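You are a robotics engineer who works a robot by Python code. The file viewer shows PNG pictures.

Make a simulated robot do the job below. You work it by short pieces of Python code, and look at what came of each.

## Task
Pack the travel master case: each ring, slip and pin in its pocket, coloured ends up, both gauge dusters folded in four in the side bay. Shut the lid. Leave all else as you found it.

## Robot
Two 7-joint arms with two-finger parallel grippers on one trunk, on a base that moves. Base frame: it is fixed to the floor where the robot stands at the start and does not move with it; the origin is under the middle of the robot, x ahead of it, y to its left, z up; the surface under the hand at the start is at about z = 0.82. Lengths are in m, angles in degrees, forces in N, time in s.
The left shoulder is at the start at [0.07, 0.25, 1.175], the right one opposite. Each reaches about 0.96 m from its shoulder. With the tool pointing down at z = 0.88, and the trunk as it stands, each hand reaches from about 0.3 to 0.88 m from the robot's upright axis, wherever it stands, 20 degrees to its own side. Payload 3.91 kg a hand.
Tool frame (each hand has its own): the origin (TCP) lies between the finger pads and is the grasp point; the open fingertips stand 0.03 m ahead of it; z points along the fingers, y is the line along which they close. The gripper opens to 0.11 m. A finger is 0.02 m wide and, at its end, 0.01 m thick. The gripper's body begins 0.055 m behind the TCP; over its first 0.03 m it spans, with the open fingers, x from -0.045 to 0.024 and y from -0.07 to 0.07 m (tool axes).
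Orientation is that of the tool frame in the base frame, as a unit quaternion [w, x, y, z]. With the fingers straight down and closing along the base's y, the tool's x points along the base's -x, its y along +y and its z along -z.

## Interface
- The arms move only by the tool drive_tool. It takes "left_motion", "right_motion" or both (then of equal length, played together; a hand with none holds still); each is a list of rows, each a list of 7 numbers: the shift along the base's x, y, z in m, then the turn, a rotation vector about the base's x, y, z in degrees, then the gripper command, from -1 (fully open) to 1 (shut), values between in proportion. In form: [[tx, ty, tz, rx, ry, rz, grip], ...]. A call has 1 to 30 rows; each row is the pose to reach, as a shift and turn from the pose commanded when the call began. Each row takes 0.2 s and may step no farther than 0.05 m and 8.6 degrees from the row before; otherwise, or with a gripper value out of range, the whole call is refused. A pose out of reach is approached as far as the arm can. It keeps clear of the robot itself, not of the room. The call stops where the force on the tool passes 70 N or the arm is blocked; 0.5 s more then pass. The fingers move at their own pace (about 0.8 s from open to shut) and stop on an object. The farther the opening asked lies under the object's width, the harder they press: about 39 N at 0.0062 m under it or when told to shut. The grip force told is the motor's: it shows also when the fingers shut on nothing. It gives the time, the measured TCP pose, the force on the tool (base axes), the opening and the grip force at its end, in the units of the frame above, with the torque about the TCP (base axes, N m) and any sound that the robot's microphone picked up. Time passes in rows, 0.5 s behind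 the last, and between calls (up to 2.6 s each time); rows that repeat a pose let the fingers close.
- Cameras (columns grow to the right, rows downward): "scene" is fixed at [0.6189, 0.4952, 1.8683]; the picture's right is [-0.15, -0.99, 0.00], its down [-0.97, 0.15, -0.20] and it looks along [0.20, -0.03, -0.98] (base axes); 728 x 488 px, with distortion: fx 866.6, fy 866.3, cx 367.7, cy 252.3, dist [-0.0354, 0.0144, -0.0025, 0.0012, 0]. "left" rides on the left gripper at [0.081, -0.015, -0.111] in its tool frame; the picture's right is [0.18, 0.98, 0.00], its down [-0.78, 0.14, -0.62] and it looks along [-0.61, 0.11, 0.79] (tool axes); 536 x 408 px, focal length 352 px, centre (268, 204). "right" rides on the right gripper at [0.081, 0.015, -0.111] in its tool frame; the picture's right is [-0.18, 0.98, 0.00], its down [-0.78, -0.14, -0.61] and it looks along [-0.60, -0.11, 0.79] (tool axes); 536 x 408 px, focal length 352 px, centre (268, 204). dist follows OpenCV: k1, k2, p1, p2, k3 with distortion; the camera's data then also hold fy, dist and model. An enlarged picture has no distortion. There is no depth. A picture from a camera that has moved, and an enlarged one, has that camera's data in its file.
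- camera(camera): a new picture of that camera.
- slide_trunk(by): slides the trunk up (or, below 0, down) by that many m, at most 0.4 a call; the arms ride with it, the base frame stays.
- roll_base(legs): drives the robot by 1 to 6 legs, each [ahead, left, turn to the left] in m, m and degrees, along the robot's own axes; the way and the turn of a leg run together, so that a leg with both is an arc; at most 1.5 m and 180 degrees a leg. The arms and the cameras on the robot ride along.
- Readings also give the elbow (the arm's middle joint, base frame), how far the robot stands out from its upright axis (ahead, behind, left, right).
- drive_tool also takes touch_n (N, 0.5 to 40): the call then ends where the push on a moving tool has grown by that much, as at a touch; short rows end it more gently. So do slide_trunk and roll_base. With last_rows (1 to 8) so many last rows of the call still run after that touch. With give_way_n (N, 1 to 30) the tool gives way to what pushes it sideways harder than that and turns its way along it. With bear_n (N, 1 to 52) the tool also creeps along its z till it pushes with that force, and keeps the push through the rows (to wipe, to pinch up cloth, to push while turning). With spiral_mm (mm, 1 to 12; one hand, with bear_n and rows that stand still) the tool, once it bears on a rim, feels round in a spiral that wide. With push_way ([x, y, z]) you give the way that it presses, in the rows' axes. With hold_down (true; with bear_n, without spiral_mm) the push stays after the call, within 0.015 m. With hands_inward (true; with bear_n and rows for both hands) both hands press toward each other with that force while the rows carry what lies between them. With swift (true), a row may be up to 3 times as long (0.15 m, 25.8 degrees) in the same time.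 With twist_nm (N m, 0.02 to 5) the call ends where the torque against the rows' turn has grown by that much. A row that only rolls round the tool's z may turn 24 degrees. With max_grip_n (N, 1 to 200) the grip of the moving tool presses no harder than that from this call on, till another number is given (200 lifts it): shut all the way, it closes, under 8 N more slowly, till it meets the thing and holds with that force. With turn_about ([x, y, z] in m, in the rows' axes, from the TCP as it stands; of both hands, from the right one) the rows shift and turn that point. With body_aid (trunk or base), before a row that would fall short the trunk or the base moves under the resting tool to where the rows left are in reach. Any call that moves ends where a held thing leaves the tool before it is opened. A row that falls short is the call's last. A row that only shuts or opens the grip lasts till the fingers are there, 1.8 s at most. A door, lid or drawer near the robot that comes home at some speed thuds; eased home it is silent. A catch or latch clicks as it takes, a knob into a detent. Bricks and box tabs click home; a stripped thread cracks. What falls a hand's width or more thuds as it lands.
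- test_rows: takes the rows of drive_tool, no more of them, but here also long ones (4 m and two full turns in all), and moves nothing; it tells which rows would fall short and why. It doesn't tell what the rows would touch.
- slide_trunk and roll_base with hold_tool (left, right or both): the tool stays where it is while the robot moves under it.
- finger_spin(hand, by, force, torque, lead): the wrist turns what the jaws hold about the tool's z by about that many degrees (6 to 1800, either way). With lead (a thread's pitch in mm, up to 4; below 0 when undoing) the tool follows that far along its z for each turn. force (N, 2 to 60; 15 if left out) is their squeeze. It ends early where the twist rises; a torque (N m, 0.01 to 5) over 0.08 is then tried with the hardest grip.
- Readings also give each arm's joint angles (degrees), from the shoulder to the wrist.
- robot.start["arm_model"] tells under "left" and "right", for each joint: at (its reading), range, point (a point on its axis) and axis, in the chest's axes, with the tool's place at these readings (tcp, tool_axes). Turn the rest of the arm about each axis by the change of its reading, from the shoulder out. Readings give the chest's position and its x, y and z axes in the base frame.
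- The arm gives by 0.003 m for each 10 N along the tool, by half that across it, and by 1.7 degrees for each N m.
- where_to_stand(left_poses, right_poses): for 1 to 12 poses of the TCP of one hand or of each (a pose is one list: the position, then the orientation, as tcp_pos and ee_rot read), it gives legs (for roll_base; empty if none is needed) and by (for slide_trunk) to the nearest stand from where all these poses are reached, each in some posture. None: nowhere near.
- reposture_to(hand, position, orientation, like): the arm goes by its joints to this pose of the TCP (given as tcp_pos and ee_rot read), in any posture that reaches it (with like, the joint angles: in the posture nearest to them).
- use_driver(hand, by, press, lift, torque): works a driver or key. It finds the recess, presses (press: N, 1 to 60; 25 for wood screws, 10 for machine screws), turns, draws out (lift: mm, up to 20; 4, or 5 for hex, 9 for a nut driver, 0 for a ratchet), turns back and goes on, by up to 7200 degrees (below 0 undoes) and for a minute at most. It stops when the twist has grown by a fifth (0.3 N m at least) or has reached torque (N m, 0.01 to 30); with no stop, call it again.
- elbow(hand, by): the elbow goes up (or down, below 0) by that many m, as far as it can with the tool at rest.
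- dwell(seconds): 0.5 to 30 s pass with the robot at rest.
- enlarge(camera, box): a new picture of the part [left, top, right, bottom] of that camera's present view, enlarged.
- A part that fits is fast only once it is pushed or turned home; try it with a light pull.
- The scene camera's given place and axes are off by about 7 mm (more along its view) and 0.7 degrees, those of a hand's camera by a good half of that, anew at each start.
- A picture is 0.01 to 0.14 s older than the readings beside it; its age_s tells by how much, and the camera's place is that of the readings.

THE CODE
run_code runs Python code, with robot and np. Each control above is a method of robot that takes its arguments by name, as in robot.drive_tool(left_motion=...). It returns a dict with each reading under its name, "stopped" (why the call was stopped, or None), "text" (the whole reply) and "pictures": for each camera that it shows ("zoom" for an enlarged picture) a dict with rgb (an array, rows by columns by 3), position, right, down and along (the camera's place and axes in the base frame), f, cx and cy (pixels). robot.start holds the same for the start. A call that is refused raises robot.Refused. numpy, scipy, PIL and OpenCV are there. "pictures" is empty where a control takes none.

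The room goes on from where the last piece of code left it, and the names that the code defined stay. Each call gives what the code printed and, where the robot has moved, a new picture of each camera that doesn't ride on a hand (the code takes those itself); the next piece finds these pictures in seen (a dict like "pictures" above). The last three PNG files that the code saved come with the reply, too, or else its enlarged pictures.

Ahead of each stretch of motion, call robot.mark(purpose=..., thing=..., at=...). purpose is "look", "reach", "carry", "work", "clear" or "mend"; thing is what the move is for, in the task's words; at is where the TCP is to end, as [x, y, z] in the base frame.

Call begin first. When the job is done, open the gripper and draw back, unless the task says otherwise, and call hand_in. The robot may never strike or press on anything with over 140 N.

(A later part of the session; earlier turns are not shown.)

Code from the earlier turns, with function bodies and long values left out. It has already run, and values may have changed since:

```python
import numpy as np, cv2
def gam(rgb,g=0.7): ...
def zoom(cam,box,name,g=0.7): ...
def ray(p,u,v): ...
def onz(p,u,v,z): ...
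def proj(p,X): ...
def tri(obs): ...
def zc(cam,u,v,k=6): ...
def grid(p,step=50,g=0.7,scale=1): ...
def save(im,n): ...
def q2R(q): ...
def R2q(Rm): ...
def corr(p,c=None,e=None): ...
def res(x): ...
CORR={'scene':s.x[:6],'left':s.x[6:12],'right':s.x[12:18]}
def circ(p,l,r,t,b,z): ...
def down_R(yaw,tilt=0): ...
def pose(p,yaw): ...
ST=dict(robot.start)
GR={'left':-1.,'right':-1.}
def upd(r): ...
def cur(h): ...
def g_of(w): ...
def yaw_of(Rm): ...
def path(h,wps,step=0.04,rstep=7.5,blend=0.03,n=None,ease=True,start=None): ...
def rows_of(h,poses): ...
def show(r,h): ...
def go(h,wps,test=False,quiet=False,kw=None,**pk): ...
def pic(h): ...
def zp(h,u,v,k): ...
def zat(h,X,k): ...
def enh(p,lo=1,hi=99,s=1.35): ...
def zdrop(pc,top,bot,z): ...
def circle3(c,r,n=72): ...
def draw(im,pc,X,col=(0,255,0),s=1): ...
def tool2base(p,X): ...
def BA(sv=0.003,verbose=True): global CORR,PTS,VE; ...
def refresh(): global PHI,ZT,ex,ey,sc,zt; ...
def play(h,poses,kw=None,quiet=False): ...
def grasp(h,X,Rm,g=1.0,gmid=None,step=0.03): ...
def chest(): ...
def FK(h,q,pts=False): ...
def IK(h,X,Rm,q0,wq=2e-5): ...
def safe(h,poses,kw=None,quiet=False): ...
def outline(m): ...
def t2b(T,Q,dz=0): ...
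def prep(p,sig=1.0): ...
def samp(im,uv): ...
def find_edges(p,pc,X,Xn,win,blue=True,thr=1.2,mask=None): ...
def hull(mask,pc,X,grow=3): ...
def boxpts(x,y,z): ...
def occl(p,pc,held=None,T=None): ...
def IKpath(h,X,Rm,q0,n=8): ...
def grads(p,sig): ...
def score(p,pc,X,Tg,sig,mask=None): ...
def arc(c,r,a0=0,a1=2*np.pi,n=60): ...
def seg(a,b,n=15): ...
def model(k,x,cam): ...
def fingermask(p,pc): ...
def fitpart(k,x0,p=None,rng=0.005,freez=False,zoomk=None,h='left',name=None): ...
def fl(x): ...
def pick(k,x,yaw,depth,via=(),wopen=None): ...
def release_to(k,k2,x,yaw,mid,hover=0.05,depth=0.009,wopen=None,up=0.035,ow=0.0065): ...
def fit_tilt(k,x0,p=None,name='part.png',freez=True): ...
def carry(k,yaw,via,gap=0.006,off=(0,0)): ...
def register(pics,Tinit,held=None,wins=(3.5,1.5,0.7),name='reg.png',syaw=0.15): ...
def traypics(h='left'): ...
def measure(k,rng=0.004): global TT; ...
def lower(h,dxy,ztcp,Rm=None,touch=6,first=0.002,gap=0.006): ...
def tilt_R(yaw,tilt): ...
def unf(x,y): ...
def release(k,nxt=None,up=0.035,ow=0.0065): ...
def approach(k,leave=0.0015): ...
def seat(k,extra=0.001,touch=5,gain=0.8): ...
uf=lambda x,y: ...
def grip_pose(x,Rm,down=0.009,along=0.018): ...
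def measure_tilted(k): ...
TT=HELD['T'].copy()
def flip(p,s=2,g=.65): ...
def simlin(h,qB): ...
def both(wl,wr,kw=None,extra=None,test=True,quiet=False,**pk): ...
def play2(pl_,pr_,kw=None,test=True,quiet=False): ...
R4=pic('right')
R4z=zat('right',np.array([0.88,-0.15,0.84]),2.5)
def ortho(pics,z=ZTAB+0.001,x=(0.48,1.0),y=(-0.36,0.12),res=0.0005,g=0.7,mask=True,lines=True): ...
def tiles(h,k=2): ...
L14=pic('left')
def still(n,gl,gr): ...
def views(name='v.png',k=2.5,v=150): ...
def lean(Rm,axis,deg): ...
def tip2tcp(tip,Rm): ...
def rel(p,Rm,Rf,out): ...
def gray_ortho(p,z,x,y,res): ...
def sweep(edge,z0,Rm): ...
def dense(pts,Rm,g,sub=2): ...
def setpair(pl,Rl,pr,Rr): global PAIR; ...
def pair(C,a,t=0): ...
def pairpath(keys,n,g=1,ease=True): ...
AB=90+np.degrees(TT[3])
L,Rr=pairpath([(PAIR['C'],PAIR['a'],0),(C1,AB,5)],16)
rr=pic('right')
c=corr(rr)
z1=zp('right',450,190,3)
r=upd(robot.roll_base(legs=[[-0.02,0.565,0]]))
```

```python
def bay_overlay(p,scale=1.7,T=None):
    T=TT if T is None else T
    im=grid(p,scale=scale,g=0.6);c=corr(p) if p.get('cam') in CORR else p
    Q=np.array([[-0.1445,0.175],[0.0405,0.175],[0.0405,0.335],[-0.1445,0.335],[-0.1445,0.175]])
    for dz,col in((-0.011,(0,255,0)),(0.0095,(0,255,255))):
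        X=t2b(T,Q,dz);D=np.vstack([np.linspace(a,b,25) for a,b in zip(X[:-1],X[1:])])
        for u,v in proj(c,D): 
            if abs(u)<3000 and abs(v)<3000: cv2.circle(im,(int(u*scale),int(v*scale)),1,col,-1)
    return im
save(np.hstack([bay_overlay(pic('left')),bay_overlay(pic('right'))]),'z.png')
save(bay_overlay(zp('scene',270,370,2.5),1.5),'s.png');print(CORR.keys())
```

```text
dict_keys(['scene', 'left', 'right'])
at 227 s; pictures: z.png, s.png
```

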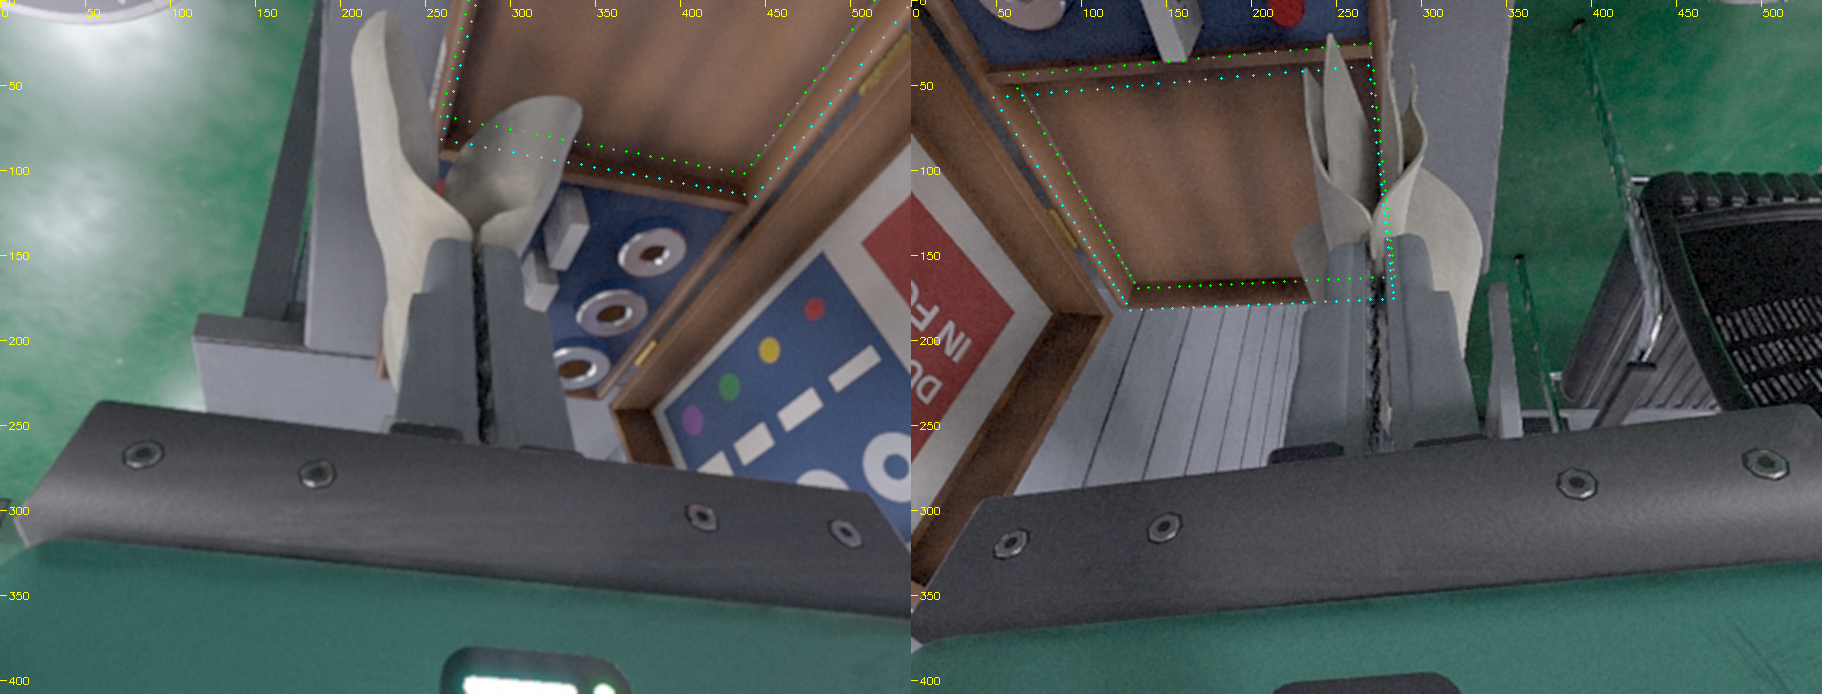

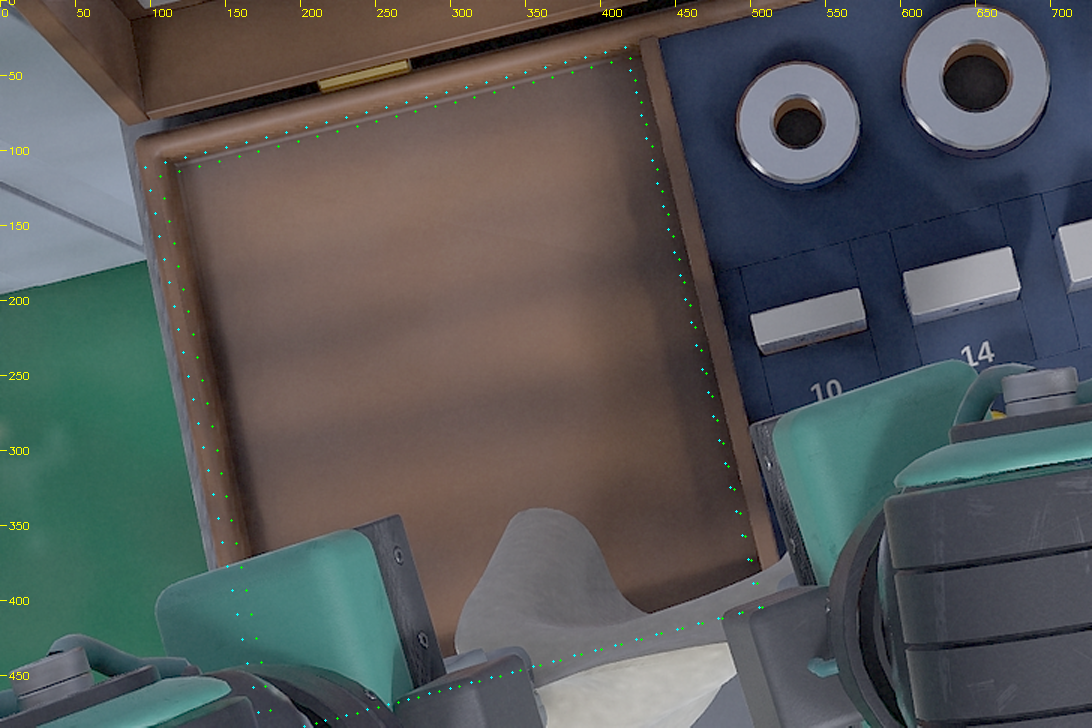

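```python
def b2t(X):
    c,s=np.cos(TT[3]),np.sin(TT[3]);d=np.atleast_2d(X)[:,:2]-TT[:2];return np.c_[c*d[:,0]+s*d[:,1],-s*d[:,0]+c*d[:,1],np.atleast_2d(X)[:,2]].round(4)
l=corr(pic('left'));rr=corr(pic('right'))
pl_,Rl_=cur('left');pr_,Rr_=cur('right');Cn=(pl_+0.03*Rl_[:,2]+pr_+0.03*Rr_[:,2])/2;print('C',b2t(Cn),np.linalg.norm(pl_+0.03*Rl_[:,2]-pr_-0.03*Rr_[:,2]))
for z in(0.895,0.905,0.915):
    print(z,b2t([onz(rr,u,v,z) for u,v in[(246,20),(280,12),(232,45),(293,38)]]+[onz(l,226,7,z)])[:,:2].tolist())
print(b2t(tri([(l,338,66),(rr,226,142)])[0]))
def bay(a,z,b=0.251): return np.r_[t2b(TT,[a,b])[0][:2],z]
K0=[(Cn,AB+0.9,5),(bay(-0.05,0.985),AB,20,1.3),(bay(0.018,0.948),AB,24,1)]
L,Rr=pairpath(K0,11)
print(robot.test_rows(left_motion=rows_of('left',L),right_motion=rows_of('right',Rr))['text'])
K1=[K0[-1],(bay(0.0,0.915),AB,26,1),(bay(-0.04,0.875),AB,31,1.4),(bay(-0.083,0.848),AB,35,1.4)]
L2,R2_=pairpath(K1,14)
print(robot.test_rows(left_motion=rows_of('left',L+L2),right_motion=rows_of('right',Rr+R2_))['text'])
for P,Rm,_ in L[-3:]+L2[::3]+L2[-1:]:
    B=boxpts([-.045,.024],[-.07,.07],[-.055,-.11]);W=b2t(B@Rm.T+P);F=b2t(boxpts([-.01,.01],[-.012,.012],[0.03,0.029])@Rm.T+P)
    print('body amax %.3f at z %.3f zmin %.3f; tips zmin %.3f'%(W[:,0].max(),W[W[:,0].argmax(),2],W[:,2].min(),F[:,2].min()))
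```

```text
C [[-0.1542  0.1945  1.0044]] 0.08906300714273971
0.895 [[-0.1358, 0.1382], [-0.1571, 0.1353], [-0.1241, 0.1532], [-0.164, 0.152], [-0.1833, 0.2521]]
0.905 [[-0.1373, 0.1335], [-0.1576, 0.1308], [-0.1262, 0.1479], [-0.1643, 0.1468], [-0.1836, 0.2568]]
0.915 [[-0.1389, 0.1289], [-0.1582, 0.1263], [-0.1282, 0.1426], [-0.1645, 0.1415], [-0.1839, 0.2614]]
[[-0.1041  0.2325  0.9004]]
every row is in reach
every row is in reach
body amax 0.032 at z 1.056 zmin 1.001; tips zmin 0.953
body amax 0.044 at z 1.048 zmin 0.992; tips zmin 0.944
body amax 0.049 at z 1.044 zmin 0.988; tips zmin 0.940
body amax 0.047 at z 1.040 zmin 0.983; tips zmin 0.936
body amax 0.028 at z 1.013 zmin 0.952; tips zmin 0.907
body amax -0.003 at z 0.986 zmin 0.918; tips zmin 0.879
body amax -0.036 at z 0.965 zmin 0.890; tips zmin 0.856
body amax -0.067 at z 0.950 zmin 0.871; tips zmin 0.840
body amax -0.071 at z 0.949 zmin 0.868; tips zmin 0.838
at 227 s; pictures: scene
```

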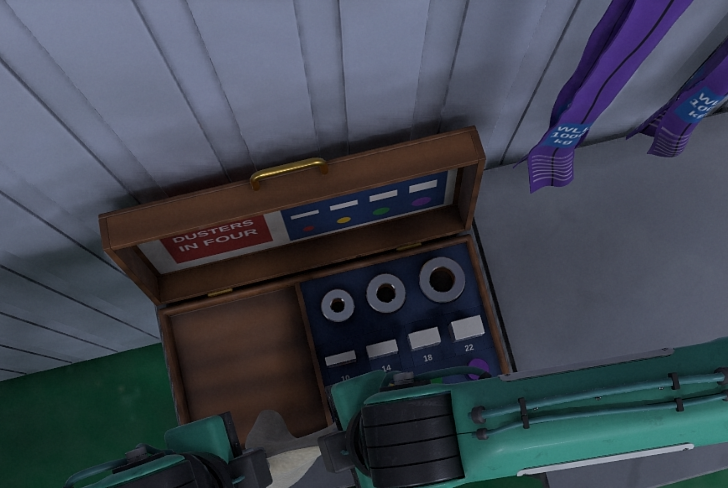

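```python
robot.mark(purpose='carry',thing='beige gauge duster into the side bay',at=fl(R2_[-1][0]))
r=play2(L,Rr)
save(np.hstack([bay_overlay(pic('left')),bay_overlay(pic('right'))]),'z.png')
save(bay_overlay(zp('scene',270,340,2.5),1.5),'s.png')
```

```text
left pos [0.7624 0.6909 0.9736] yaw -80.5 z [ 0.43  -0.215 -0.877] F [-0.6, 0.7, -0.2] T [-0.09, -0.04, -0.04] w 0.002 gf 39.4 q [87.5, 54.1, -82.9, 114.0, 74.8, -71.1, -23.2]
right pos [0.7739 0.5875 0.9752] yaw 99.1 z [ 0.351  0.301 -0.887] F [-0.1, -0.1, 0.0] T [0.0, 0.07, -0.01] w 0.0034 gf 34.7 q [104.3, 10.2, -103.2, 91.9, 83.8, -58.7, -15.0]
  > left joints allow a turn about the tool's z of: [150.0, -200.0]
  > right joints allow a turn about the tool's z of: [190.0, -150.0]
at 231 s; pictures: scene, z.png, s.png
```

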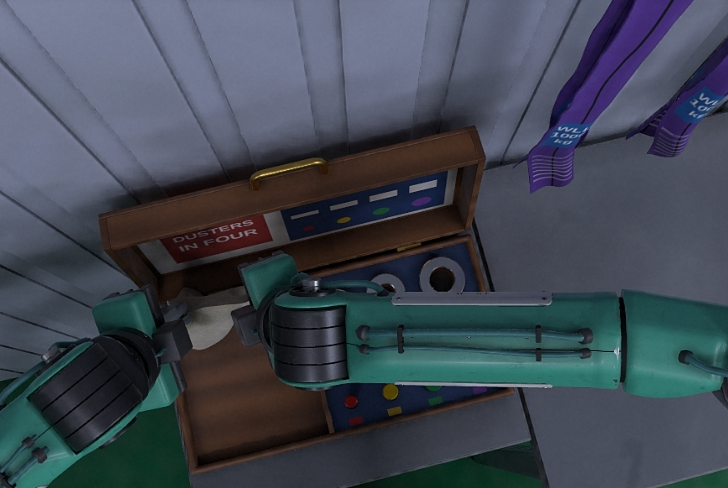

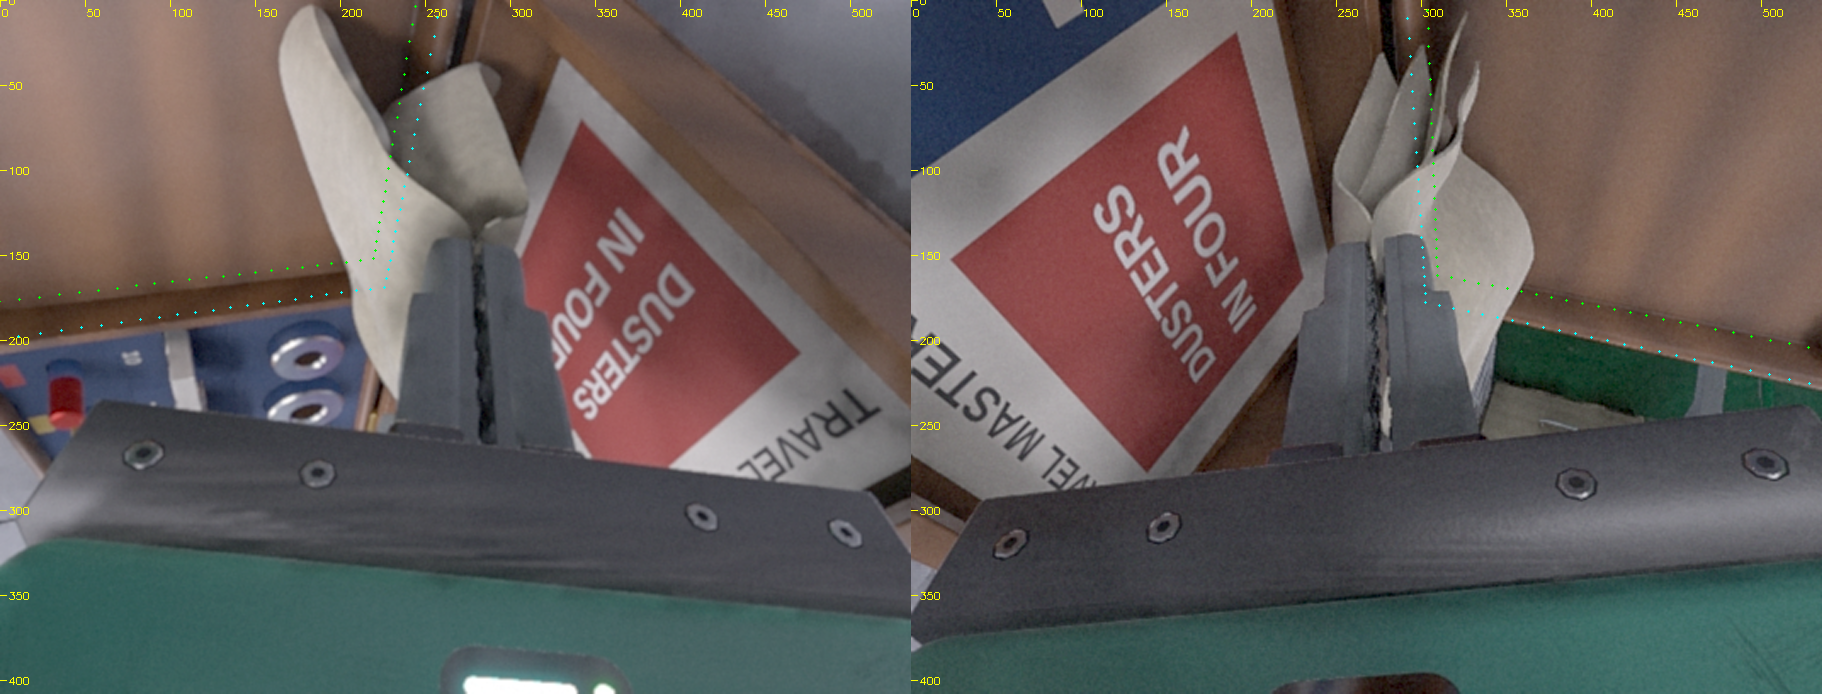

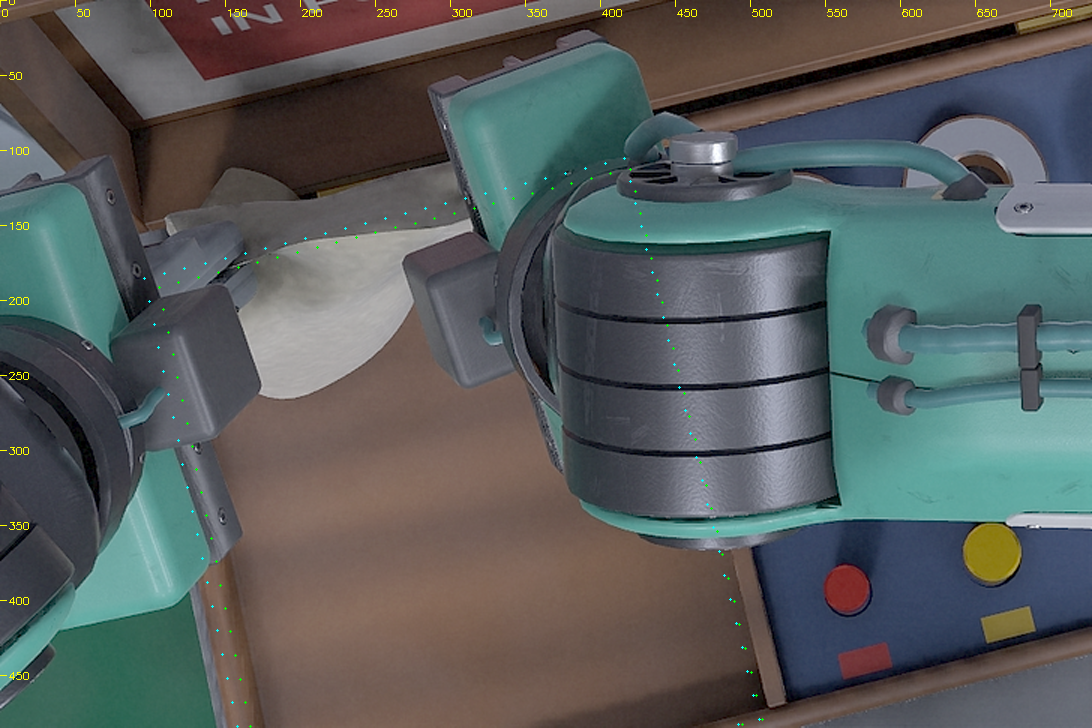

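```python
K1=[K0[-1],(bay(0.021,0.930),AB,25,0.8),(bay(-0.01,0.921),AB,27,1.2),(bay(-0.045,0.905),AB,30,1.3),(bay(-0.078,0.878),AB,33,1.4),(bay(-0.100,0.848),AB,35,1.3)]
L2,R2_=pairpath(K1,16)
robot.mark(purpose='carry',thing='beige gauge duster laid in the side bay',at=fl(R2_[-1][0]))
r=play2(L2,R2_)
save(np.hstack([bay_overlay(pic('left')),bay_overlay(pic('right'))]),'z.png')
save(bay_overlay(zp('scene',270,370,2.5),1.5),'s.png')
```

```text
left pos [0.6401 0.6769 0.8712] yaw -81.0 z [ 0.588 -0.196 -0.785] F [-0.6, 0.8, 0.2] T [-0.09, -0.03, -0.06] w 0.002 gf 39.0 q [72.8, 61.7, -90.3, 137.8, 38.2, -67.0, -1.9]
right pos [0.6519 0.5726 0.872 ] yaw 99.3 z [ 0.519  0.308 -0.798] F [0.2, 0.2, 0.5] T [-0.03, 0.11, 0.01] w 0.0032 gf 33.8 q [98.7, 9.2, -112.6, 116.0, 47.6, -63.4, 20.7]
  > left joints allow a turn about the tool's z of: [200.0, -260.0]
  > right joints allow a turn about the tool's z of: [220.0, -140.0]
at 235 s; pictures: scene, z.png, s.png
```

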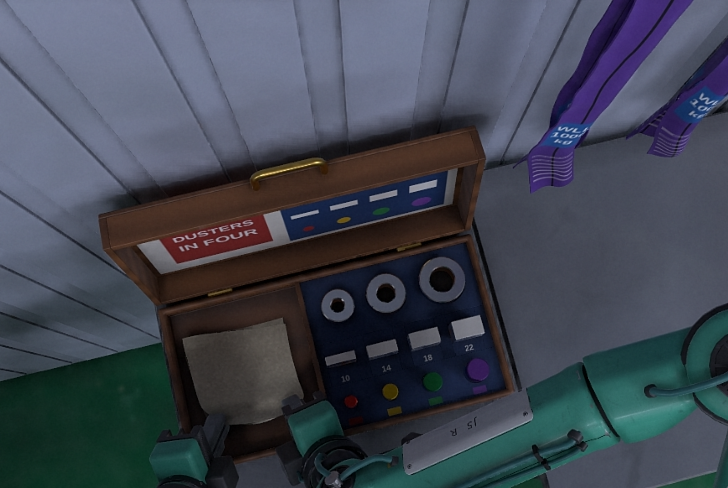

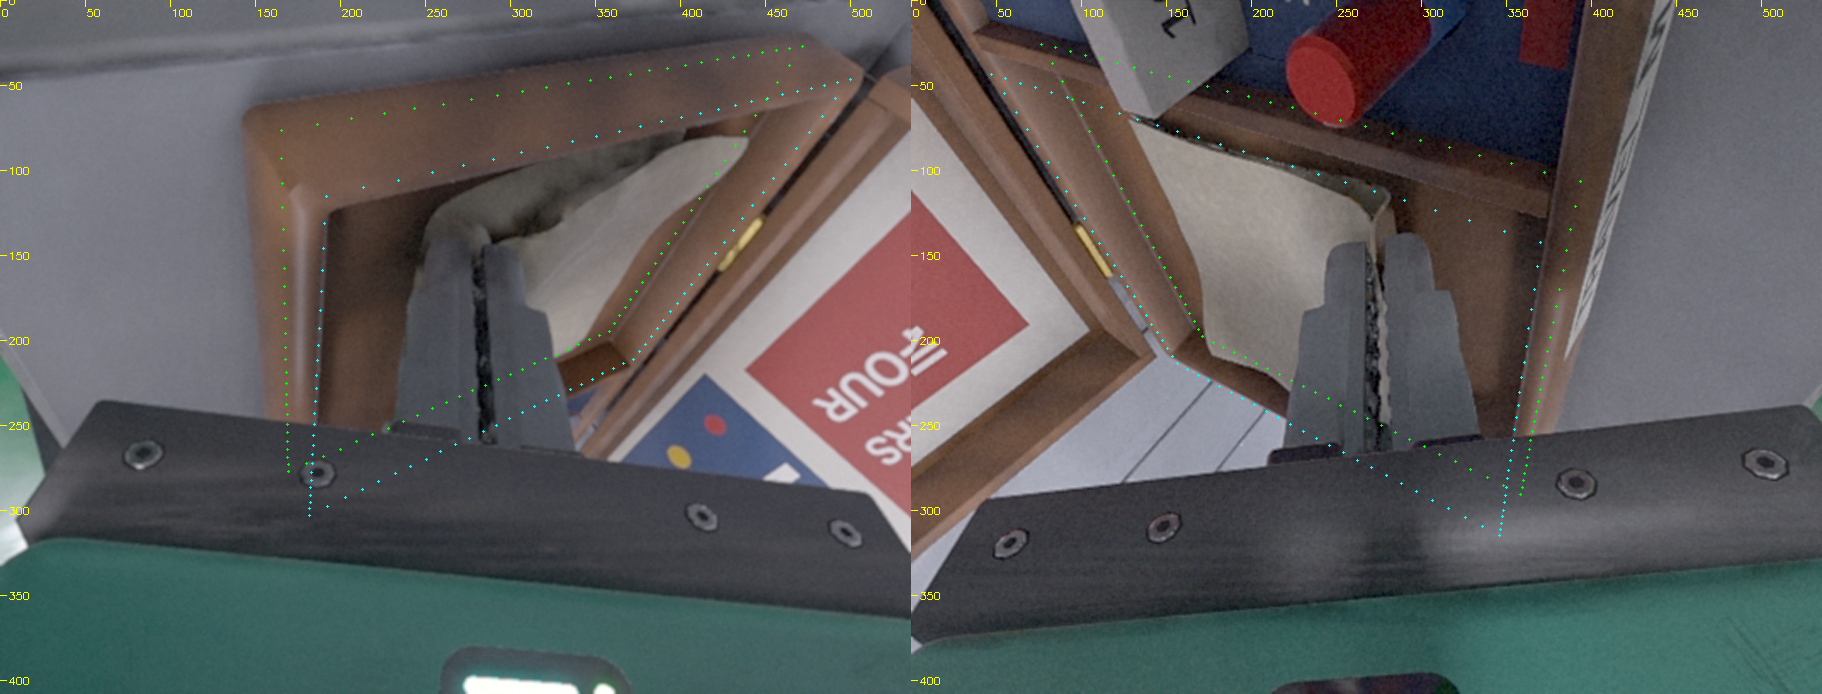

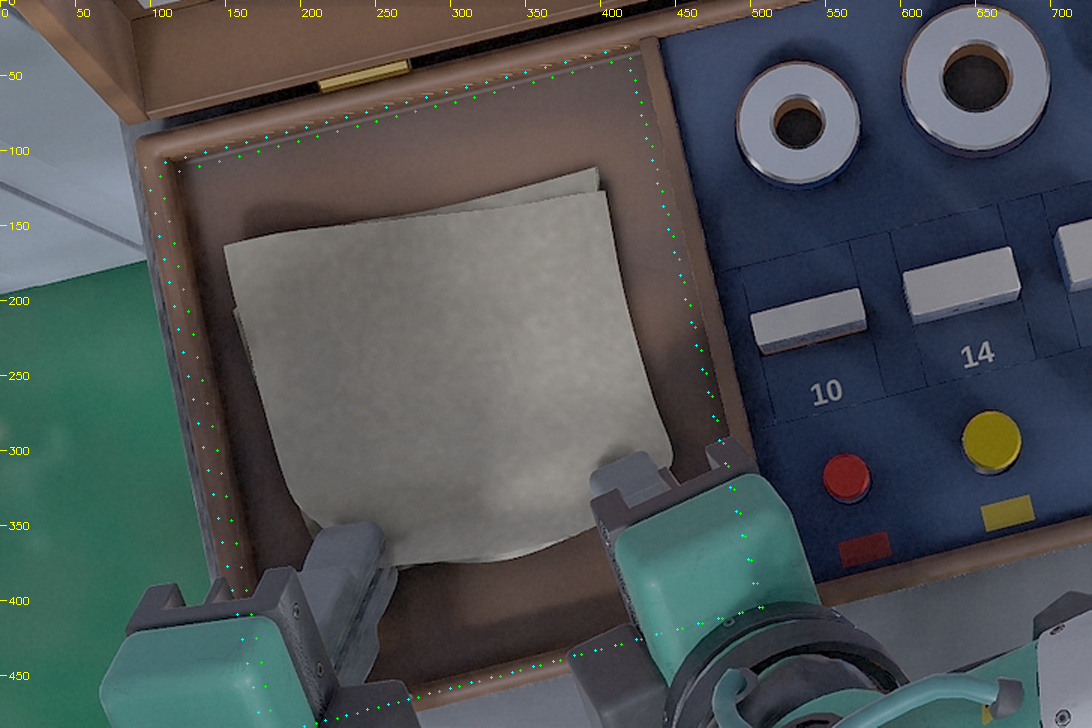

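```python
pl_,Rl_=cur('left');pr_,Rr_=cur('right');go_=g_of(0.024)
TLp=np.array([0.60,0.60,1.02]);TRp=np.array([0.60,0.36,1.02])
robot.mark(purpose='clear',thing='beige gauge duster',at=fl(TRp))
a=[(pl_+[0,0,0.002],Rl_,go_),(pl_+[0,0,0.004],Rl_,go_),(pl_+[0,0,0.004]-0.004*Rl_[:,2],Rl_,go_)]
b=[(pr_+[0,0,0.002],Rr_,go_),(pr_+[0,0,0.004],Rr_,go_),(pr_+[0,0,0.004]-0.004*Rr_[:,2],Rr_,go_)]
GR['left']=GR['right']=go_
wl=[(pl_-0.04*Rl_[:,2]+[0,0,0.012],Rl_,go_,0.018),(pl_+[-0.03,0.0,0.10],tilt_R(-80,10),g_of(0.04)),(TLp,tilt_R(-76,0),g_of(0.056))]
wr=[(pr_-0.04*Rr_[:,2]+[0,0,0.012],Rr_,go_,0.018),(pr_+[-0.03,-0.04,0.11],tilt_R(99,10),g_of(0.04)),(TRp,tilt_R(100,0),g_of(0.056))]
n=max(len(path('left',wl,start=a[-1][:2])),len(path('right',wr,start=b[-1][:2])))
a+=path('left',wl,start=a[-1][:2],n=n);b+=path('right',wr,start=b[-1][:2],n=n)
r=play2(a,b)
save(np.hstack([bay_overlay(pic('left')),bay_overlay(pic('right'))]),'z.png')
save(bay_overlay(zp('scene',270,370,2.5),1.5),'s.png')
```

```text
left pos [0.601  0.5997 1.0197] yaw -76.1 z [-0.001 -0.004 -1.   ] F [0.0, 0.4, 0.1] T [-0.07, -0.02, 0.0] w 0.0568 gf 0.1 q [97.0, 39.3, -81.7, 123.0, 101.5, -97.5, 7.9]
right pos [0.6002 0.3608 1.0209] yaw 99.9 z [-0.005  0.004 -1.   ] F [0.3, 0.3, -0.1] T [-0.05, 0.03, 0.0] w 0.0552 gf 0.0 q [114.4, 37.6, -100.7, 123.1, 108.7, -83.2, -16.4]
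  > left joints allow a turn about the tool's z of: [180.0, -170.0]
  > right joints allow a turn about the tool's z of: [210.0, -160.0]
at 239 s; pictures: scene, z.png, s.png
```

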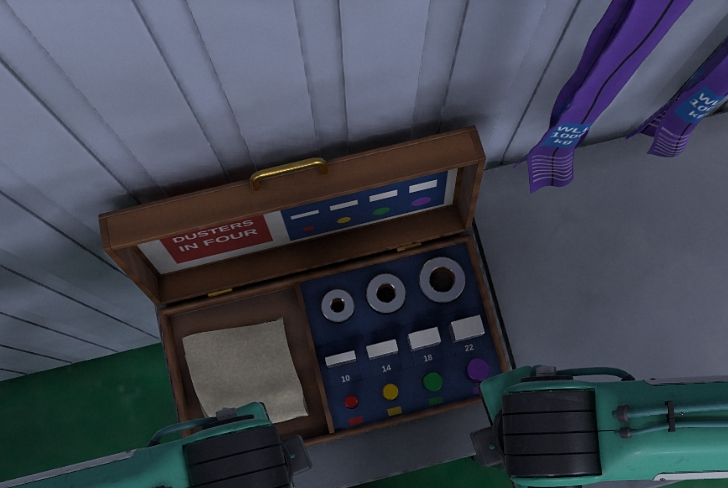

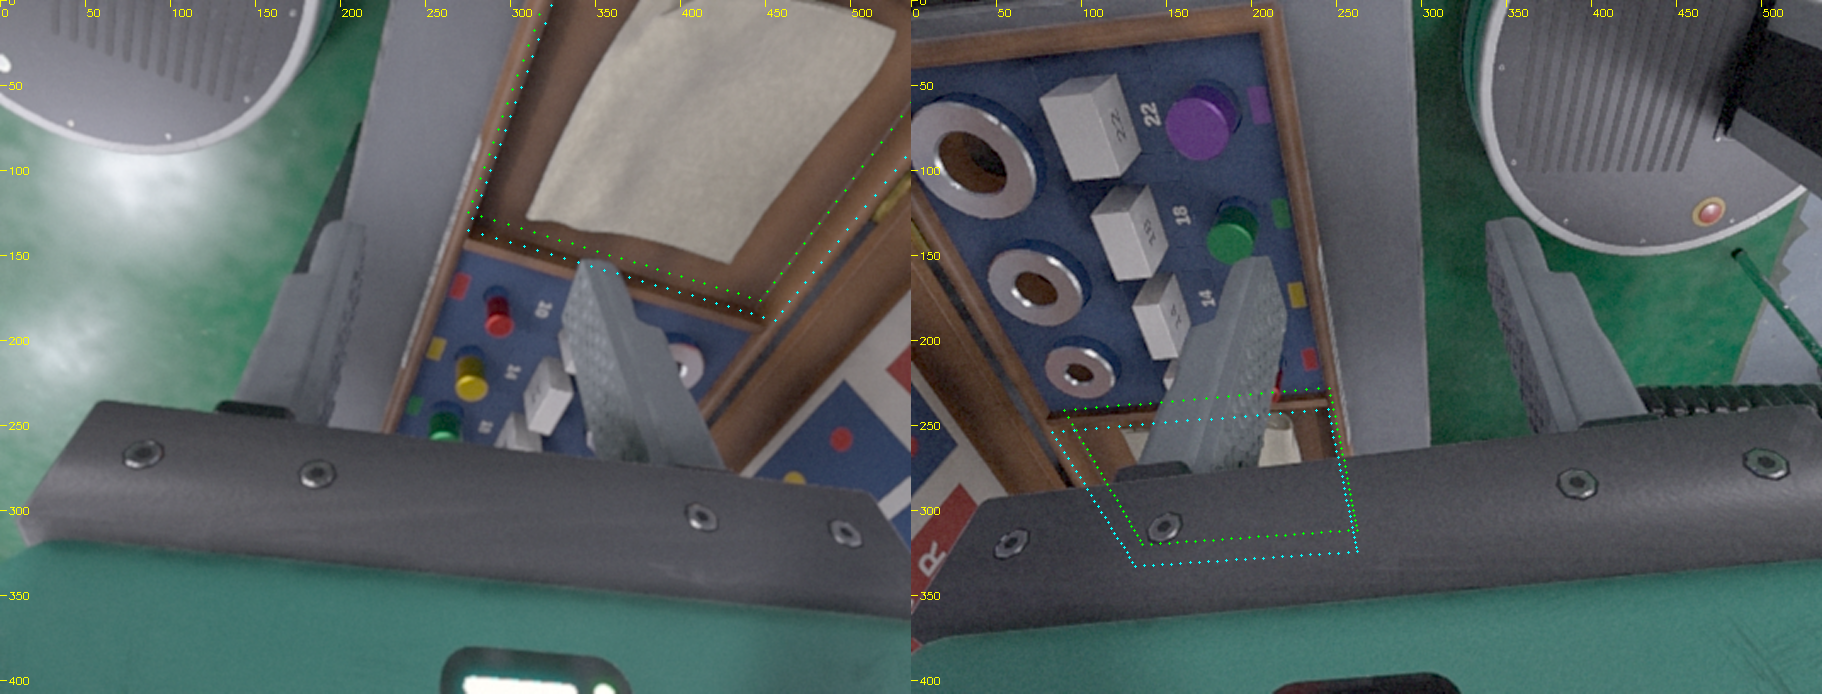

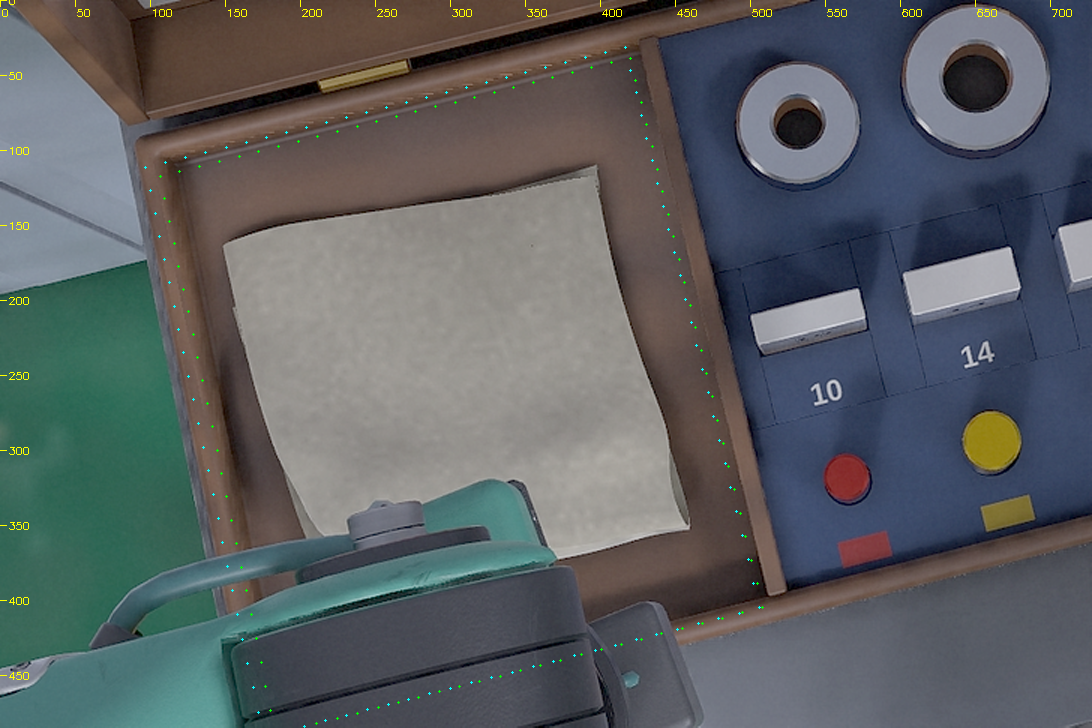

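```python
robot.mark(purpose='reach',thing='red gauge duster',at=fl(cur('right')[0]+[0.01,-0.58,0]))
r=upd(robot.roll_base(legs=[[0.005,-0.58,-1.0]]));show(r,['left','right']);print(ST['robot x, y, heading'])
save(np.hstack([grid(pic('left'),scale=1.7,g=0.6),grid(pic('right'),scale=1.7,g=0.6)]),'z.png')
RH=np.array([0.89,-0.175,0.835]);ZA1=zat('left',RH,2.6)
save(grid(ZA1,scale=2.4,g=0.55),'v.png')
save(bay_overlay(zp('scene',250,375,3.5),1.5),'s.png')
```

```text
left pos [0.6111 0.0034 1.0197] yaw -77.4 z [-0.001 -0.004 -1.   ] F [0.2, 0.1, -0.2] T [0.0, 0.02, 0.0] w 0.0568 gf 0.0 q [97.1, 39.3, -81.7, 123.0, 101.5, -97.5, 7.9]
right pos [ 0.6048 -0.2356  1.0208] yaw 98.6 z [-0.005  0.004 -1.   ] F [0.3, 0.2, 0.0] T [-0.03, 0.03, 0.0] w 0.0552 gf 0.1 q [114.4, 37.6, -100.7, 123.1, 108.6, -83.2, -16.4]
[0.1632, -0.1207, -0.4]
at 243 s; pictures: scene, z.png, v.png, s.png
```

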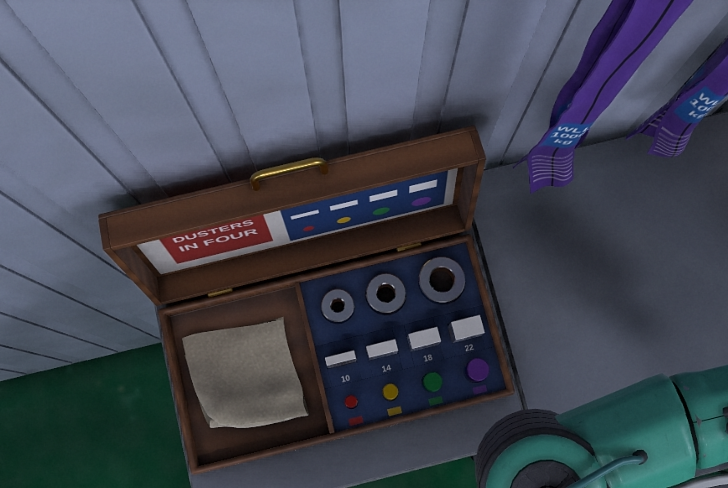

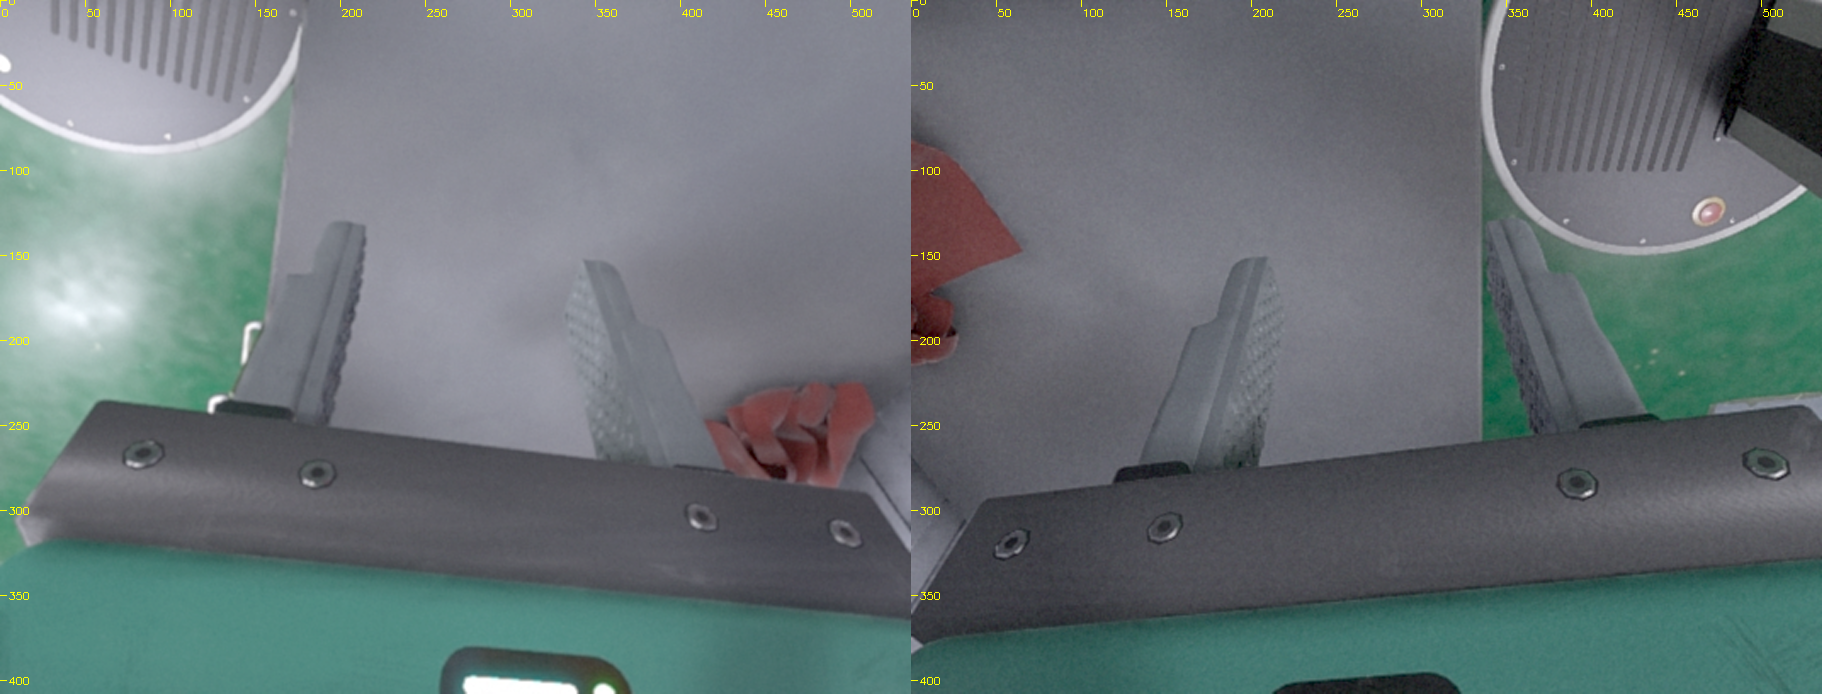

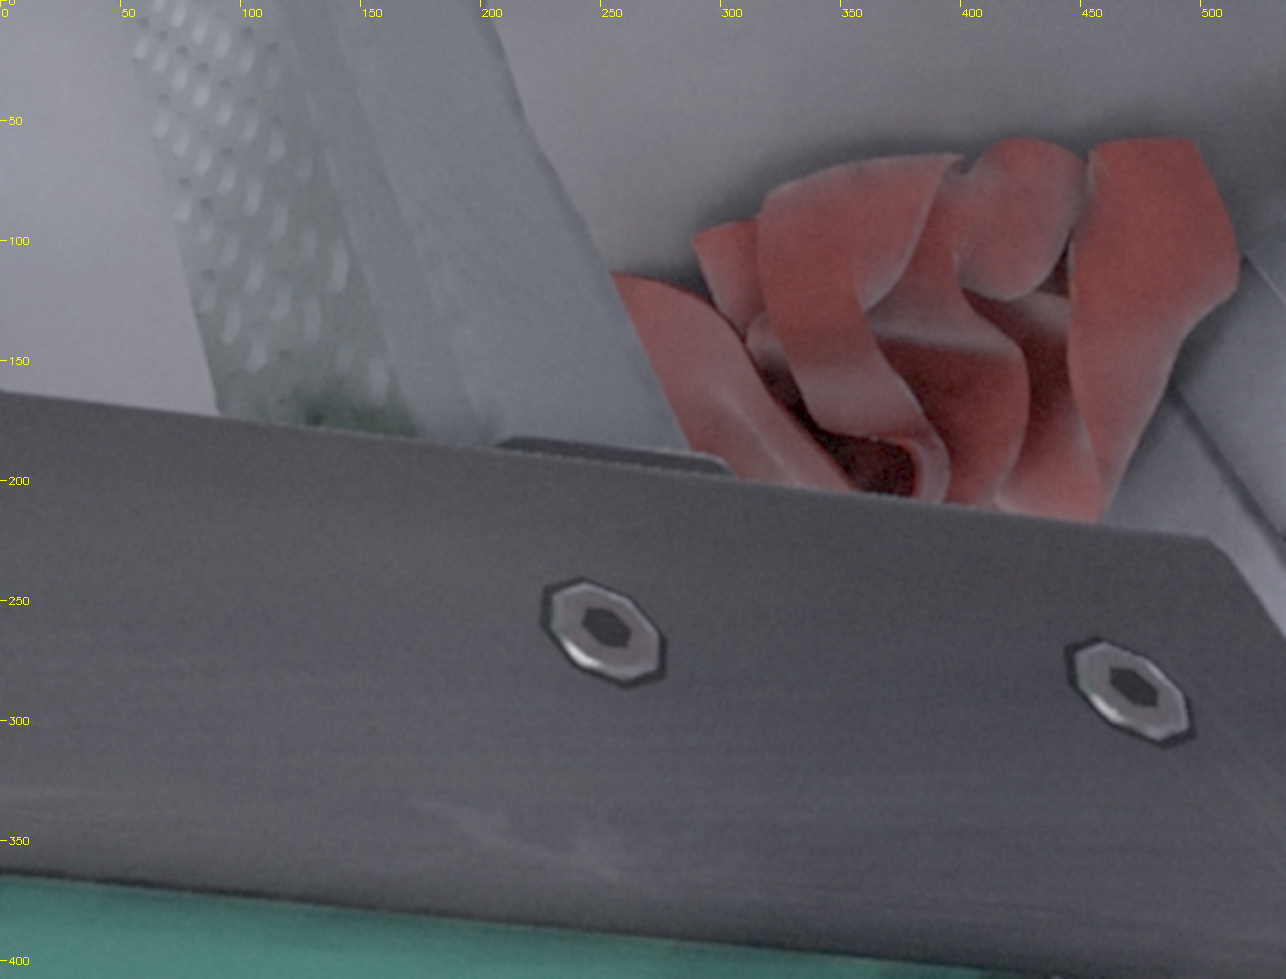

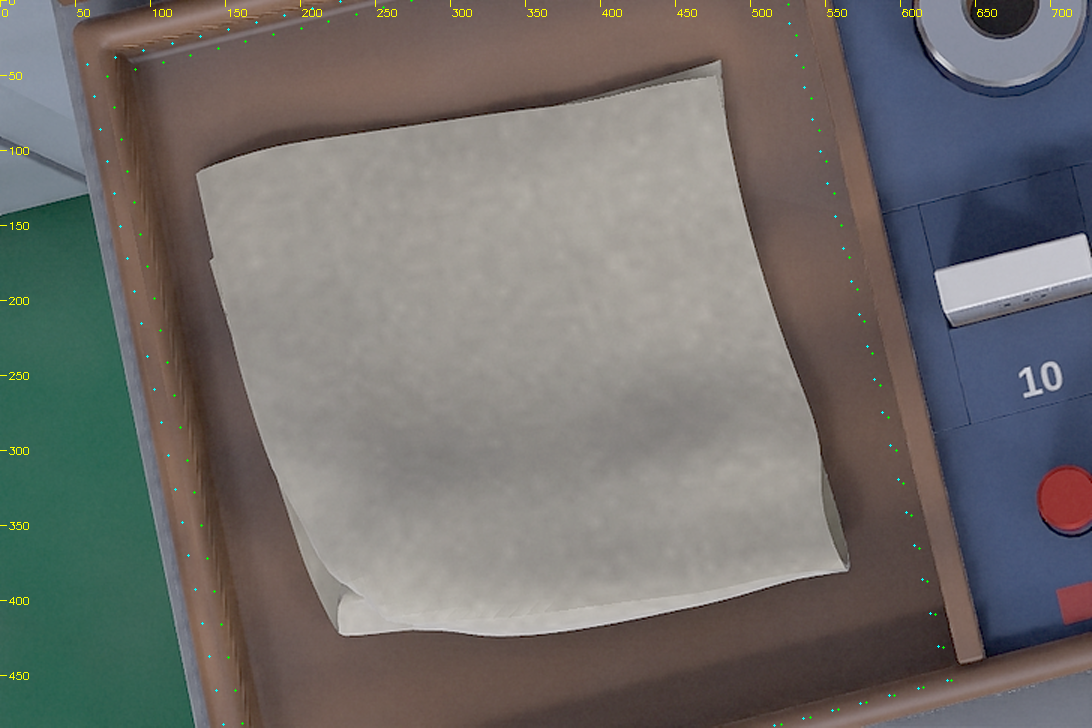

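```python
for n_ in('R4','R4z','L14'):
    p=globals()[n_];print(n_,p.get('cam'),np.round(p['position'],3),np.round(p['along'],2),p['f'])
save(np.hstack([grid(R4z,scale=1.8,g=0.55),grid(L14,scale=1.8,g=0.55)]),'z.png')
save(np.hstack([ortho([R4,R4z],z=0.825,x=(0.76,1.04),y=(-0.34,-0.02),res=0.0004),ortho([L14],z=0.825,x=(0.76,1.04),y=(-0.34,-0.02),res=0.0004)]),'o.png')
```

```text
R4 right [ 0.526 -0.244  1.112] [ 0.98 -0.04 -0.22] 352.4
R4z right [ 0.526 -0.244  1.112] [ 0.98 -0.04 -0.22] 878.6
L14 left [0.627 0.08  1.151] [ 0.17 -0.59 -0.79] 352.4
at 243 s; pictures: z.png, o.png
```

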